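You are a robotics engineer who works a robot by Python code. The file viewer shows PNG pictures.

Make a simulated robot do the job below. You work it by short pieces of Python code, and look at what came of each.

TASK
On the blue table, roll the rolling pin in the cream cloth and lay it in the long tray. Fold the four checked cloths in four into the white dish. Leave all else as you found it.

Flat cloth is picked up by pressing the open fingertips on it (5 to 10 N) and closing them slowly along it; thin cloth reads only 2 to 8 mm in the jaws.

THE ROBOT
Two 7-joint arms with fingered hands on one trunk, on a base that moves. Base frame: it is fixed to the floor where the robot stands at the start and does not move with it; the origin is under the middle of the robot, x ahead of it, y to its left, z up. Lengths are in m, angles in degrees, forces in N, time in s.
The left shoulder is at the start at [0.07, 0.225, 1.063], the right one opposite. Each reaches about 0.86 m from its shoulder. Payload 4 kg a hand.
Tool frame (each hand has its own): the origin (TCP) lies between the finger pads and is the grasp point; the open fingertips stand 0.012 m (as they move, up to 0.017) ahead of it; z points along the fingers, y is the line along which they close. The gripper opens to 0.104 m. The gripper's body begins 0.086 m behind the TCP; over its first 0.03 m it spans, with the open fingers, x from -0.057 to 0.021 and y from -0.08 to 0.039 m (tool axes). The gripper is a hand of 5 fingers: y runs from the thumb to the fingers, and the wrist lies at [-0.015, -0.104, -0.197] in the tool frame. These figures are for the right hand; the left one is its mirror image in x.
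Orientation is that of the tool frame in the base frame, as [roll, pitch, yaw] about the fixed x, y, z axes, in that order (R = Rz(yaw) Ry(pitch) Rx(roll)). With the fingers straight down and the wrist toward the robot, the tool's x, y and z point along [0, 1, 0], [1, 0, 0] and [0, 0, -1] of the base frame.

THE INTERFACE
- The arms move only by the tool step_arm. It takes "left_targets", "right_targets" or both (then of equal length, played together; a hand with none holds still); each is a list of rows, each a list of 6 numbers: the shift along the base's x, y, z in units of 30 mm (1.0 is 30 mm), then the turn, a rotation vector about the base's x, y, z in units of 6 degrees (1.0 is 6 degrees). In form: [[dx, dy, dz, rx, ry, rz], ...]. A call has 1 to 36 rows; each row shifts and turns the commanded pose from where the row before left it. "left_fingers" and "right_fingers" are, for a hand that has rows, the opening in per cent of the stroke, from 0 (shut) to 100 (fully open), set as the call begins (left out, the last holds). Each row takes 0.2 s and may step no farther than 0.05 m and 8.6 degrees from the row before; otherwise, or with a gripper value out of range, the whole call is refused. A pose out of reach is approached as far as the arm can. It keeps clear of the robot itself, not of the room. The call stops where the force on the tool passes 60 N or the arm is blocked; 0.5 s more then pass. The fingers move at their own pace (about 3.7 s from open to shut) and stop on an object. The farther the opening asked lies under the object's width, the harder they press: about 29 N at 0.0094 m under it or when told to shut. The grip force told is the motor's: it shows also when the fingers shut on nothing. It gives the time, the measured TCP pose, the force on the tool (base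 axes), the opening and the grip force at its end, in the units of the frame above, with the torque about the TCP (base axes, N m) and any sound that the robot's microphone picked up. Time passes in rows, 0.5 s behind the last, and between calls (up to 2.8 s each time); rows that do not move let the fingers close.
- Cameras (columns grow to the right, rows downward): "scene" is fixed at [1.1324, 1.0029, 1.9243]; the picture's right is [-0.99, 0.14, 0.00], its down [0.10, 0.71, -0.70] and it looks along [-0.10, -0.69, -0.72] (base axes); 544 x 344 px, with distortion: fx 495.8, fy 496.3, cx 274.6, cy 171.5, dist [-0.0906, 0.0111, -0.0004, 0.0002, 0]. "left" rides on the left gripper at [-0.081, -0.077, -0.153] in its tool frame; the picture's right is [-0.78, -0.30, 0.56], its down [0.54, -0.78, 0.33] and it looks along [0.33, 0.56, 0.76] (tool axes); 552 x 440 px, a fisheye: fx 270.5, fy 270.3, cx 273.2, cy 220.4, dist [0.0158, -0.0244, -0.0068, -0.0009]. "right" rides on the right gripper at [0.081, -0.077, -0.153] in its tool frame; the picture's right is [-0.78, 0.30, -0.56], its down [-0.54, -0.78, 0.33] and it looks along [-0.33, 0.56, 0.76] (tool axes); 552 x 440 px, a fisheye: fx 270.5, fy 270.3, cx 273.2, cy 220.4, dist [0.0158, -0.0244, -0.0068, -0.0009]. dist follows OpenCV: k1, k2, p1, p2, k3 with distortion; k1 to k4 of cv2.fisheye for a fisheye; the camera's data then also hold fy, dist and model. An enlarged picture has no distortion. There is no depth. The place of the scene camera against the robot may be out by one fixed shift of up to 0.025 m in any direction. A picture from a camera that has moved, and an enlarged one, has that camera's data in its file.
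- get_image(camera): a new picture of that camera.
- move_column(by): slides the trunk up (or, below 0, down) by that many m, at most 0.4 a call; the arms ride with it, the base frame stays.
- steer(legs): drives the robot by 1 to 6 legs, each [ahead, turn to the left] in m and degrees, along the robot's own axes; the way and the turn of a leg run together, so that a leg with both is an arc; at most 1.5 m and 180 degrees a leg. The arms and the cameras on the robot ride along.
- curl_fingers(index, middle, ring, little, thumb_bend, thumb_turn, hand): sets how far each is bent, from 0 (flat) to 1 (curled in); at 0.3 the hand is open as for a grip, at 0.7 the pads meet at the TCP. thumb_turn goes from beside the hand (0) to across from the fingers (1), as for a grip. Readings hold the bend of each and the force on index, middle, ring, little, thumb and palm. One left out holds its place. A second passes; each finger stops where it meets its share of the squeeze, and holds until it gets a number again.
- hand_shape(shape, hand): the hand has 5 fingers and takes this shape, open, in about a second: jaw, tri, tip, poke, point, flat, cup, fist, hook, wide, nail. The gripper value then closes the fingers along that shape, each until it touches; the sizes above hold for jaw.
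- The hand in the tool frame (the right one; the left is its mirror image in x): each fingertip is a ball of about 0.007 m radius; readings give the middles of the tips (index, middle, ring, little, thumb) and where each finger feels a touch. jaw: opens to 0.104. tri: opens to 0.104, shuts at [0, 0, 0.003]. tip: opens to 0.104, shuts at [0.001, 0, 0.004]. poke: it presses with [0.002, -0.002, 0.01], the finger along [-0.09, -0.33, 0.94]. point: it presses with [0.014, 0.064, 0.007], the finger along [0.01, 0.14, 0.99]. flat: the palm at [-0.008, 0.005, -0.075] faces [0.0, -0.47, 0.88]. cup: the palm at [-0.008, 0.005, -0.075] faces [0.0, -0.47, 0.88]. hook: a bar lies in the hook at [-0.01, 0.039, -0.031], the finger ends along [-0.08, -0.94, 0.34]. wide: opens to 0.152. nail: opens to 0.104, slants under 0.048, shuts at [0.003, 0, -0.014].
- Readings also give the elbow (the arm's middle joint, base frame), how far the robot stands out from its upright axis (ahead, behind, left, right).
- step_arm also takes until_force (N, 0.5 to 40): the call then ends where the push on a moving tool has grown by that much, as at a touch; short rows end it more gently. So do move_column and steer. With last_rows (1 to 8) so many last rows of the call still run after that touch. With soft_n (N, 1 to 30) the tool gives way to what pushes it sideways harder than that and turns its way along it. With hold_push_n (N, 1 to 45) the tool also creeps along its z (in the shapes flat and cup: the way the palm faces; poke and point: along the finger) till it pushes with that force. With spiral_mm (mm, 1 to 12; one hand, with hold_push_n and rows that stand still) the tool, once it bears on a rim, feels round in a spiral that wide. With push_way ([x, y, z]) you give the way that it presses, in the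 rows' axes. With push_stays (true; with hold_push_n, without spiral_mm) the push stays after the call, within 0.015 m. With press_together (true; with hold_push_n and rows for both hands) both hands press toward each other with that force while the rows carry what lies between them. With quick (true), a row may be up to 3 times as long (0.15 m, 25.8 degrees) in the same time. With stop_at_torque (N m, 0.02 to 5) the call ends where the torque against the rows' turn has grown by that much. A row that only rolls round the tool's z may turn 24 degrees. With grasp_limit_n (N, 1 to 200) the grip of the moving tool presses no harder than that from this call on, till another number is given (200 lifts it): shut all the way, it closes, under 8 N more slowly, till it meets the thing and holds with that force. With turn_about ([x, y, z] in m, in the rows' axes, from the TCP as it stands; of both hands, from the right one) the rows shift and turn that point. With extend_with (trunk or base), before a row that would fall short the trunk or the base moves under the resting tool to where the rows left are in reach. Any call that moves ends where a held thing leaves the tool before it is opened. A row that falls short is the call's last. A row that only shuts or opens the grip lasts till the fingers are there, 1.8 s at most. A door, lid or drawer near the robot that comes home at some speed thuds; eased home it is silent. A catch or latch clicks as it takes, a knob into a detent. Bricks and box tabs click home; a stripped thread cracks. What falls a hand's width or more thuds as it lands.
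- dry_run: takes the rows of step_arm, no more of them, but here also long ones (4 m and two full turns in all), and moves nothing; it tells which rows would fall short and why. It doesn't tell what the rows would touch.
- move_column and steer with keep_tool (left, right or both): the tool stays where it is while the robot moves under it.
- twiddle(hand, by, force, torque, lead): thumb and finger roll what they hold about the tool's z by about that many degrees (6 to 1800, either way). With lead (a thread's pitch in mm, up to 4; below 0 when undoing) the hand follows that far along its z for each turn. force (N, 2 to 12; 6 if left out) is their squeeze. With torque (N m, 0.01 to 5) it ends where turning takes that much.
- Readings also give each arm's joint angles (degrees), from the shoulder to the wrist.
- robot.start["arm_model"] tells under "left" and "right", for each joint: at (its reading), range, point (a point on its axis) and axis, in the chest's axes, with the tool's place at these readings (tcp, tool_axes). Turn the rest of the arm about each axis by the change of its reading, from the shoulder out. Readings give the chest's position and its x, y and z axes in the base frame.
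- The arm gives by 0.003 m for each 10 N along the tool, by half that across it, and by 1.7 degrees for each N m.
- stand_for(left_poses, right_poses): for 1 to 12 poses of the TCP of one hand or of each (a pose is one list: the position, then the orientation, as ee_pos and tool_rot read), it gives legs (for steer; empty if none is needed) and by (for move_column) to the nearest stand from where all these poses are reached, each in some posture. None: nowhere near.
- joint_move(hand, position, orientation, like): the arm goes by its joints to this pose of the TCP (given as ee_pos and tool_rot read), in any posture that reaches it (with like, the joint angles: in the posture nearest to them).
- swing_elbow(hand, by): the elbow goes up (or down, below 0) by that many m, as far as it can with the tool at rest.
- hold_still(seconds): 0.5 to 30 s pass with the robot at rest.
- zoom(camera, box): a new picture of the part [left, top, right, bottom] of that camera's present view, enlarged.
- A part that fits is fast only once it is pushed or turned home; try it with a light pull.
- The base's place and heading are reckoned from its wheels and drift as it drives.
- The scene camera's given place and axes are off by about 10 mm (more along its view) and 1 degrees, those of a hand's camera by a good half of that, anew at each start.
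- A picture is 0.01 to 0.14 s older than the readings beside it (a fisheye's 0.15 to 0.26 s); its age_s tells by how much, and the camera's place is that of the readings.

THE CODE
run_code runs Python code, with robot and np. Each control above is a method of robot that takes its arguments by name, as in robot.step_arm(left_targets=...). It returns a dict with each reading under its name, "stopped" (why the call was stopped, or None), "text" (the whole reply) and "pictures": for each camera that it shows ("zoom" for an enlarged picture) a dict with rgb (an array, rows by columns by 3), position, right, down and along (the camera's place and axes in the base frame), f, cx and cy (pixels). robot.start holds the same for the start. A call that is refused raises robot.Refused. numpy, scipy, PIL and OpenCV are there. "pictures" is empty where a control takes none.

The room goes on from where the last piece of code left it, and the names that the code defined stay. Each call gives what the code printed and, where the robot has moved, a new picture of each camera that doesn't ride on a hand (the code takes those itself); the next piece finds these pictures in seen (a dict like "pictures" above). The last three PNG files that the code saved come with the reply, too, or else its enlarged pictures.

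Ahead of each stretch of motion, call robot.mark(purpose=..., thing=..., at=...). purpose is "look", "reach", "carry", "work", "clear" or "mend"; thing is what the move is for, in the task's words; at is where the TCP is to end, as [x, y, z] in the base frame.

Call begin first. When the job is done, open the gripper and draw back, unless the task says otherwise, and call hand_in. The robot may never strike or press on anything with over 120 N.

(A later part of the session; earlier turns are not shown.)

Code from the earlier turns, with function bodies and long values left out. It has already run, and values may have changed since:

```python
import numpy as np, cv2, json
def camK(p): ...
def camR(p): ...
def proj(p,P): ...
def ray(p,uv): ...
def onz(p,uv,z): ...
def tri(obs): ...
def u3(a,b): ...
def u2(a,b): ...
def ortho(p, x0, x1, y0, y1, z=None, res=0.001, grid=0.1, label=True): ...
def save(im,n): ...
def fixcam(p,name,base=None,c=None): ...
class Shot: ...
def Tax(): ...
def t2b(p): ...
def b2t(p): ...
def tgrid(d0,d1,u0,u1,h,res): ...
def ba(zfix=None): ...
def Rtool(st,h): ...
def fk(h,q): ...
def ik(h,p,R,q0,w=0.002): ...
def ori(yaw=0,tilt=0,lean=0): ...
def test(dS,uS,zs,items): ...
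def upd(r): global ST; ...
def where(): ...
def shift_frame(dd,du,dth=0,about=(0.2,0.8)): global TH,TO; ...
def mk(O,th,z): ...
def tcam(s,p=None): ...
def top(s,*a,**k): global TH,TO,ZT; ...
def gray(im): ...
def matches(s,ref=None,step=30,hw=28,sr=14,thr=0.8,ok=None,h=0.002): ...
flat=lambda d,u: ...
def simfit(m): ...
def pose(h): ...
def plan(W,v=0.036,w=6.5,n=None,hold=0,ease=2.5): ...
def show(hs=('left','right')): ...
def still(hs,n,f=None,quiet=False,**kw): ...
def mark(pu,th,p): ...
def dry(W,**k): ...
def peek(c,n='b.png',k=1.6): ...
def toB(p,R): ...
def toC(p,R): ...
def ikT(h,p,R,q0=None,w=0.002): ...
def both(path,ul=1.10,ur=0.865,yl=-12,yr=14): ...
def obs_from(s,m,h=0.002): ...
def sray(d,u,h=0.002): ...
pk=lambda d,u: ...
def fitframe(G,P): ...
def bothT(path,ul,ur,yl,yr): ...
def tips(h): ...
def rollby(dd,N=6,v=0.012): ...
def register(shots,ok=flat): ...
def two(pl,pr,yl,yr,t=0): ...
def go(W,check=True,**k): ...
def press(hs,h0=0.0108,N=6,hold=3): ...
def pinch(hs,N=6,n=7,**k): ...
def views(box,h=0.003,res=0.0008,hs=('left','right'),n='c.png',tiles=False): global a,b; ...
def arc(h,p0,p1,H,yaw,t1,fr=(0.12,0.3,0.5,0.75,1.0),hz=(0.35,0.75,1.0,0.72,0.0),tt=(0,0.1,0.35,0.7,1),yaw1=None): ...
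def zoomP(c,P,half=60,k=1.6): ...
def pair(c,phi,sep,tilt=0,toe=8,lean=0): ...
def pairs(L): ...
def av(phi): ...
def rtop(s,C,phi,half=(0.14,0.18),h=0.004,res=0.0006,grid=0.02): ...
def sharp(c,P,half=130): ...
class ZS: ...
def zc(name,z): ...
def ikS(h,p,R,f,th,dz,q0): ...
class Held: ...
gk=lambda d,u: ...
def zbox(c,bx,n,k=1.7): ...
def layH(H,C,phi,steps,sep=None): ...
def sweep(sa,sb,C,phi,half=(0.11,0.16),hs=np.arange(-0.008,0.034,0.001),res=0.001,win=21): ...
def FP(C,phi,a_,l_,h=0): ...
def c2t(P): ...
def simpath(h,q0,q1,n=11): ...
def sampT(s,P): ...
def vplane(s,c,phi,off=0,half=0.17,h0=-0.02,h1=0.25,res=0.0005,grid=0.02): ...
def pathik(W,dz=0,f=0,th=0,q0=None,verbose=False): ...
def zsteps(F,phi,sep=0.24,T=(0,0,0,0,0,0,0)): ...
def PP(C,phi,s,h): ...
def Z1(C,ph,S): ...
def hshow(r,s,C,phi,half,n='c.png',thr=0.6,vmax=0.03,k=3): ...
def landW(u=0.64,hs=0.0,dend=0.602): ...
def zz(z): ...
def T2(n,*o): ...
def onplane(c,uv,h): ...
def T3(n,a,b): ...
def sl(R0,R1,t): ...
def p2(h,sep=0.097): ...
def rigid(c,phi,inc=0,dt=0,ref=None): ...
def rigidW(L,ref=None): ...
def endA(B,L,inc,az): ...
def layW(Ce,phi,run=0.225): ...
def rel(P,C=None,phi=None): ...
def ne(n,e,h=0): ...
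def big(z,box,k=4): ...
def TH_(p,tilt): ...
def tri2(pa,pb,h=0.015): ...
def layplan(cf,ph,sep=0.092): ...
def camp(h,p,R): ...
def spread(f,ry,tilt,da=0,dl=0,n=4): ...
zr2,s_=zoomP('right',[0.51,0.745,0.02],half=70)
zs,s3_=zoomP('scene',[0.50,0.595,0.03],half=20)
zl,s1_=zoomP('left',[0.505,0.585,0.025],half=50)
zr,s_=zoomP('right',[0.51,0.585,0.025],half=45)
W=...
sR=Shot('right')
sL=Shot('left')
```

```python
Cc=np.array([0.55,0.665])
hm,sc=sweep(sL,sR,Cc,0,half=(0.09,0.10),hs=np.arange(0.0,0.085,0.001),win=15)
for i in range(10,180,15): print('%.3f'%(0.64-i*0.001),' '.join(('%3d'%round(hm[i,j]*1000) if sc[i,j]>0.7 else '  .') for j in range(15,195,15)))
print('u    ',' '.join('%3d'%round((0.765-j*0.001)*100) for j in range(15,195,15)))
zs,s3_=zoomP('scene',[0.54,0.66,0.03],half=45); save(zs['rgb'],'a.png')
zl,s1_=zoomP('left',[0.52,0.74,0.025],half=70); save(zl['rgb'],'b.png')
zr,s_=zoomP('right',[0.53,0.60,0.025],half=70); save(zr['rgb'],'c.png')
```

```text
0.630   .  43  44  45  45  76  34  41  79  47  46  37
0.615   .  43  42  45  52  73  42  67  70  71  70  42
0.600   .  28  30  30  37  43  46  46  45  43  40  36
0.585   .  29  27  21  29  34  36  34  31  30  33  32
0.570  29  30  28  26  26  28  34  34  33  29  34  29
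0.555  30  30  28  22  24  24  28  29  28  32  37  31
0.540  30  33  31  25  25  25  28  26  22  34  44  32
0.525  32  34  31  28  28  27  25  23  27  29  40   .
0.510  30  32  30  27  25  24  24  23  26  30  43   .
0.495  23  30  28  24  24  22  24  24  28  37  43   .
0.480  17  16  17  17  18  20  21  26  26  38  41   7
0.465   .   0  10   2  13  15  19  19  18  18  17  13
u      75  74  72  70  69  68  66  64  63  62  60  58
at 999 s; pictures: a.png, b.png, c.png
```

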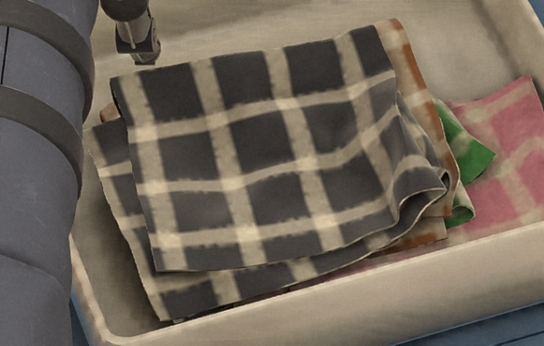

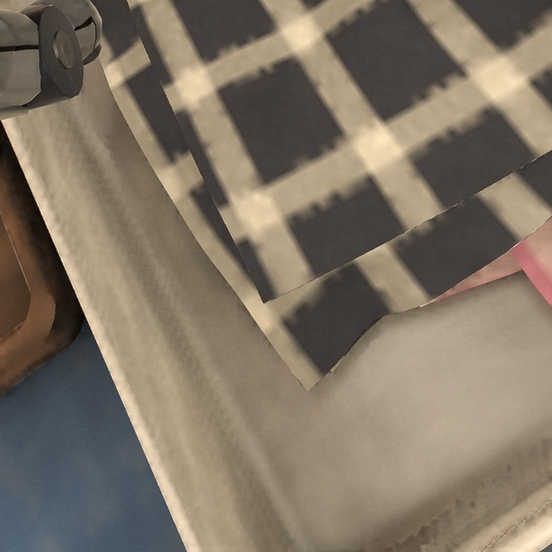

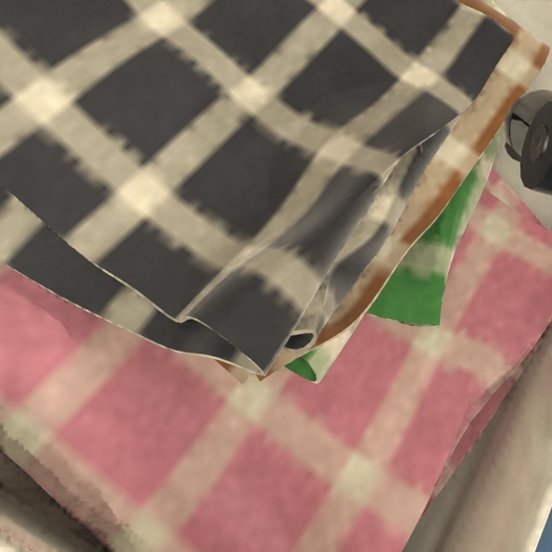

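```python
W={'left':[([0.47,0.76,0.185],ori(-10,9,-4)),([0.33,0.83,0.20],ori(-6,8,0))],'right':[([0.47,0.54,0.185],ori(10,9,4)),([0.33,0.44,0.20],ori(6,8,0))]}
print(pathik(W))
mark('clear','white dish with the folded cloths',[0.33,0.83,0.20])
go(W,f={'left':100,'right':100},v=0.03)
sL=peek('left','a.png')
zs,s3_=zoomP('scene',[0.55,0.66,0.03],half=60); save(zs['rgb'],'b.png')
zs2,s3_=zoomP('scene',[0.59,1.03,0.03],half=100); save(zs2['rgb'],'c.png')
```

```text
{'left': (np.float64(30.0), 0.0), 'right': (np.float64(16.0), 0.0)}
["left joints allow a turn about the tool's z of: [190.0, -160.0]", "right joints allow a turn about the tool's z of: [120.0, -240.0]"]
left p [0.3294 0.8302 0.2005] yaw/tilt/lean [-5.7  8.1 -0.3] w 0.0975 gf 0.0 F [ 1.7 -0.7  0.9] ff [0.1, 0.1, 0.0, 0.0, 0.0, 0.1] q [102  68 -94 114  71 -57  39]
right p [0.3294 0.4404 0.2004] yaw/tilt/lean [5.8 8.2 0.1] w 0.1037 gf 0.1 F [1.6 0.4 0.1] ff [0.0, 0.0, 0.1, 0.0, 0.1, 0.0] q [ 86  42 -74 128  50 -98  81]
t 1001.6 chest z 1.1248
at 1002 s; pictures: scene, a.png, b.png, c.png
```

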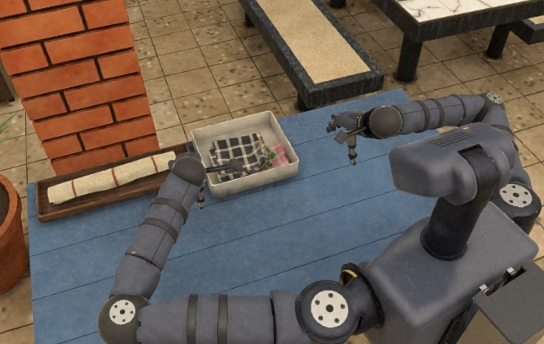

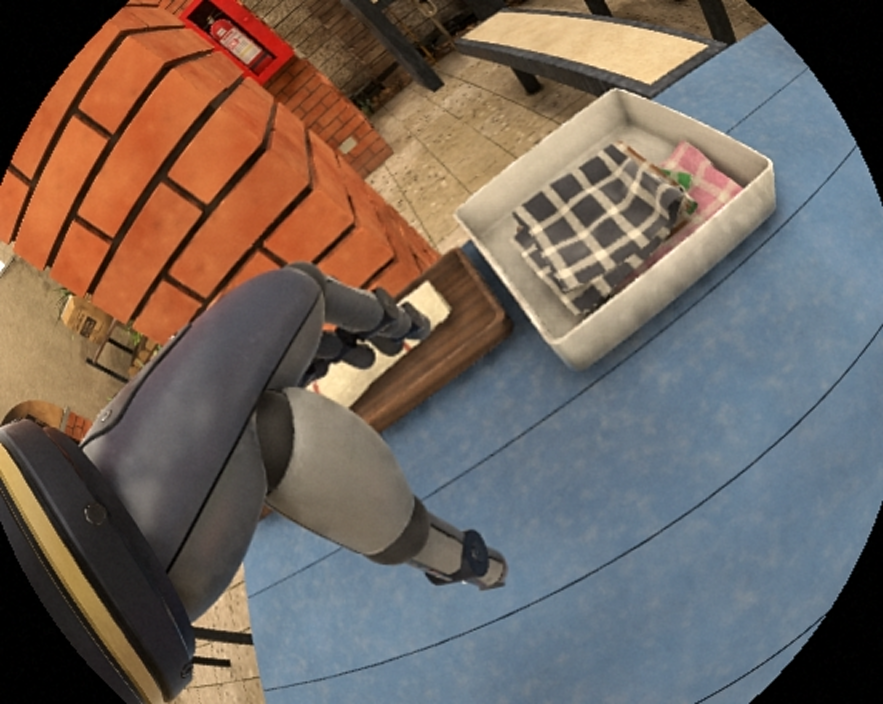

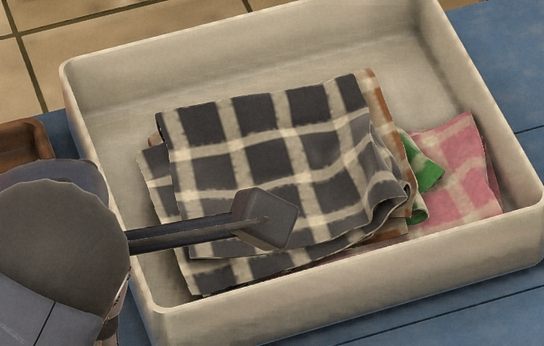

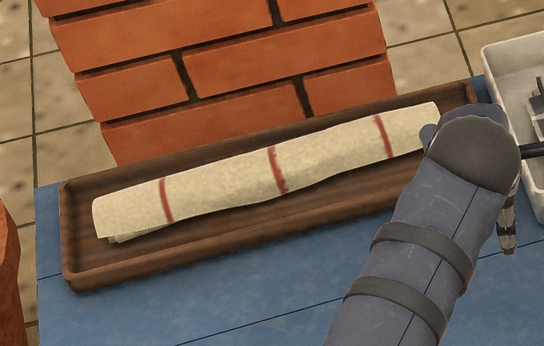

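```python
zl,s1_=zoomP('left',[0.51,0.70,0.02],half=45); save(zl['rgb'],'a.png')
zr,s_=zoomP('right',[0.53,0.62,0.02],half=55); save(zr['rgb'],'b.png')
a0=robot.start['pictures']['scene']['rgb']; a1=robot.get_image(camera='scene')['pictures']['scene']['rgb']
save(cv2.resize(np.vstack([a0,a1]),None,fx=1.5,fy=1.5,interpolation=cv2.INTER_CUBIC),'c.png')
```

```text
at 1005 s; pictures: a.png, b.png, c.png
```

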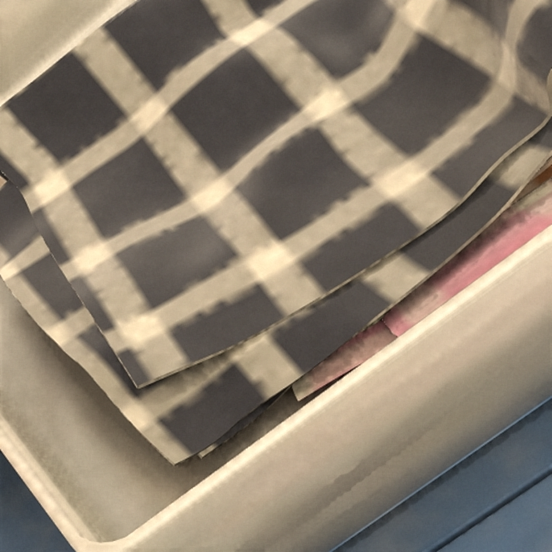

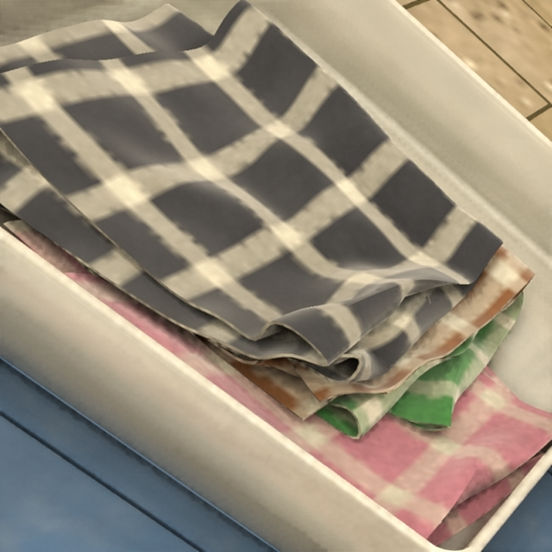

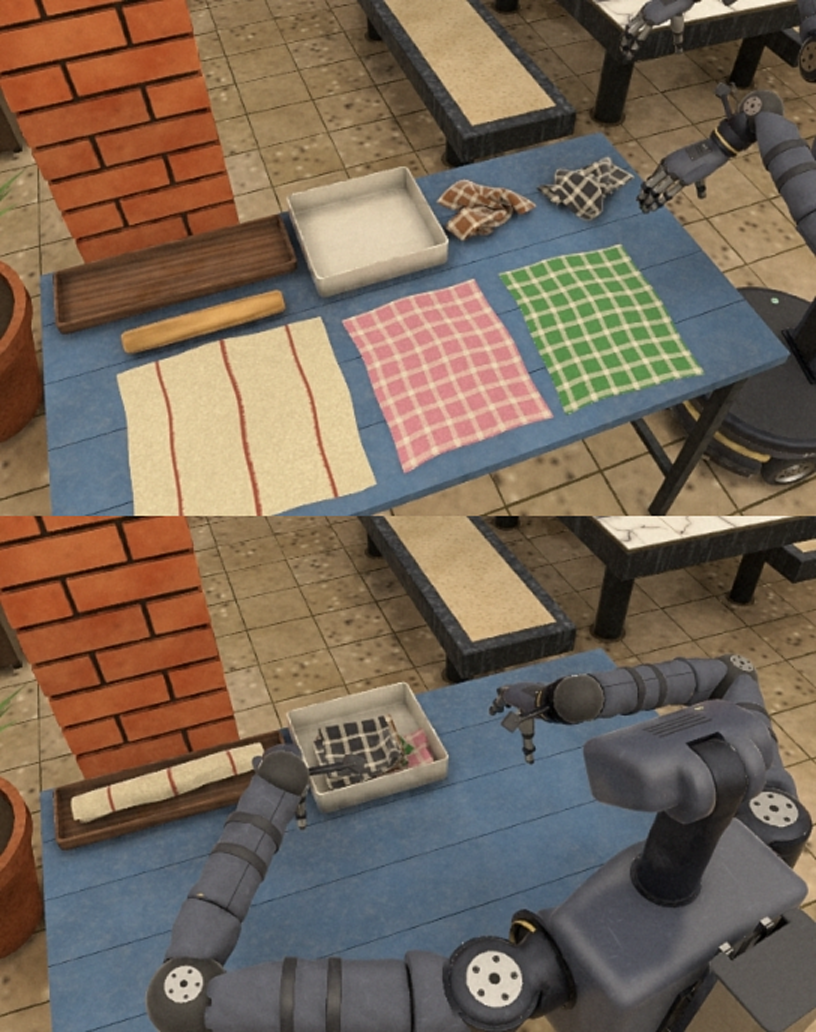

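Request:
hand_in()

```text
Handed in.
```

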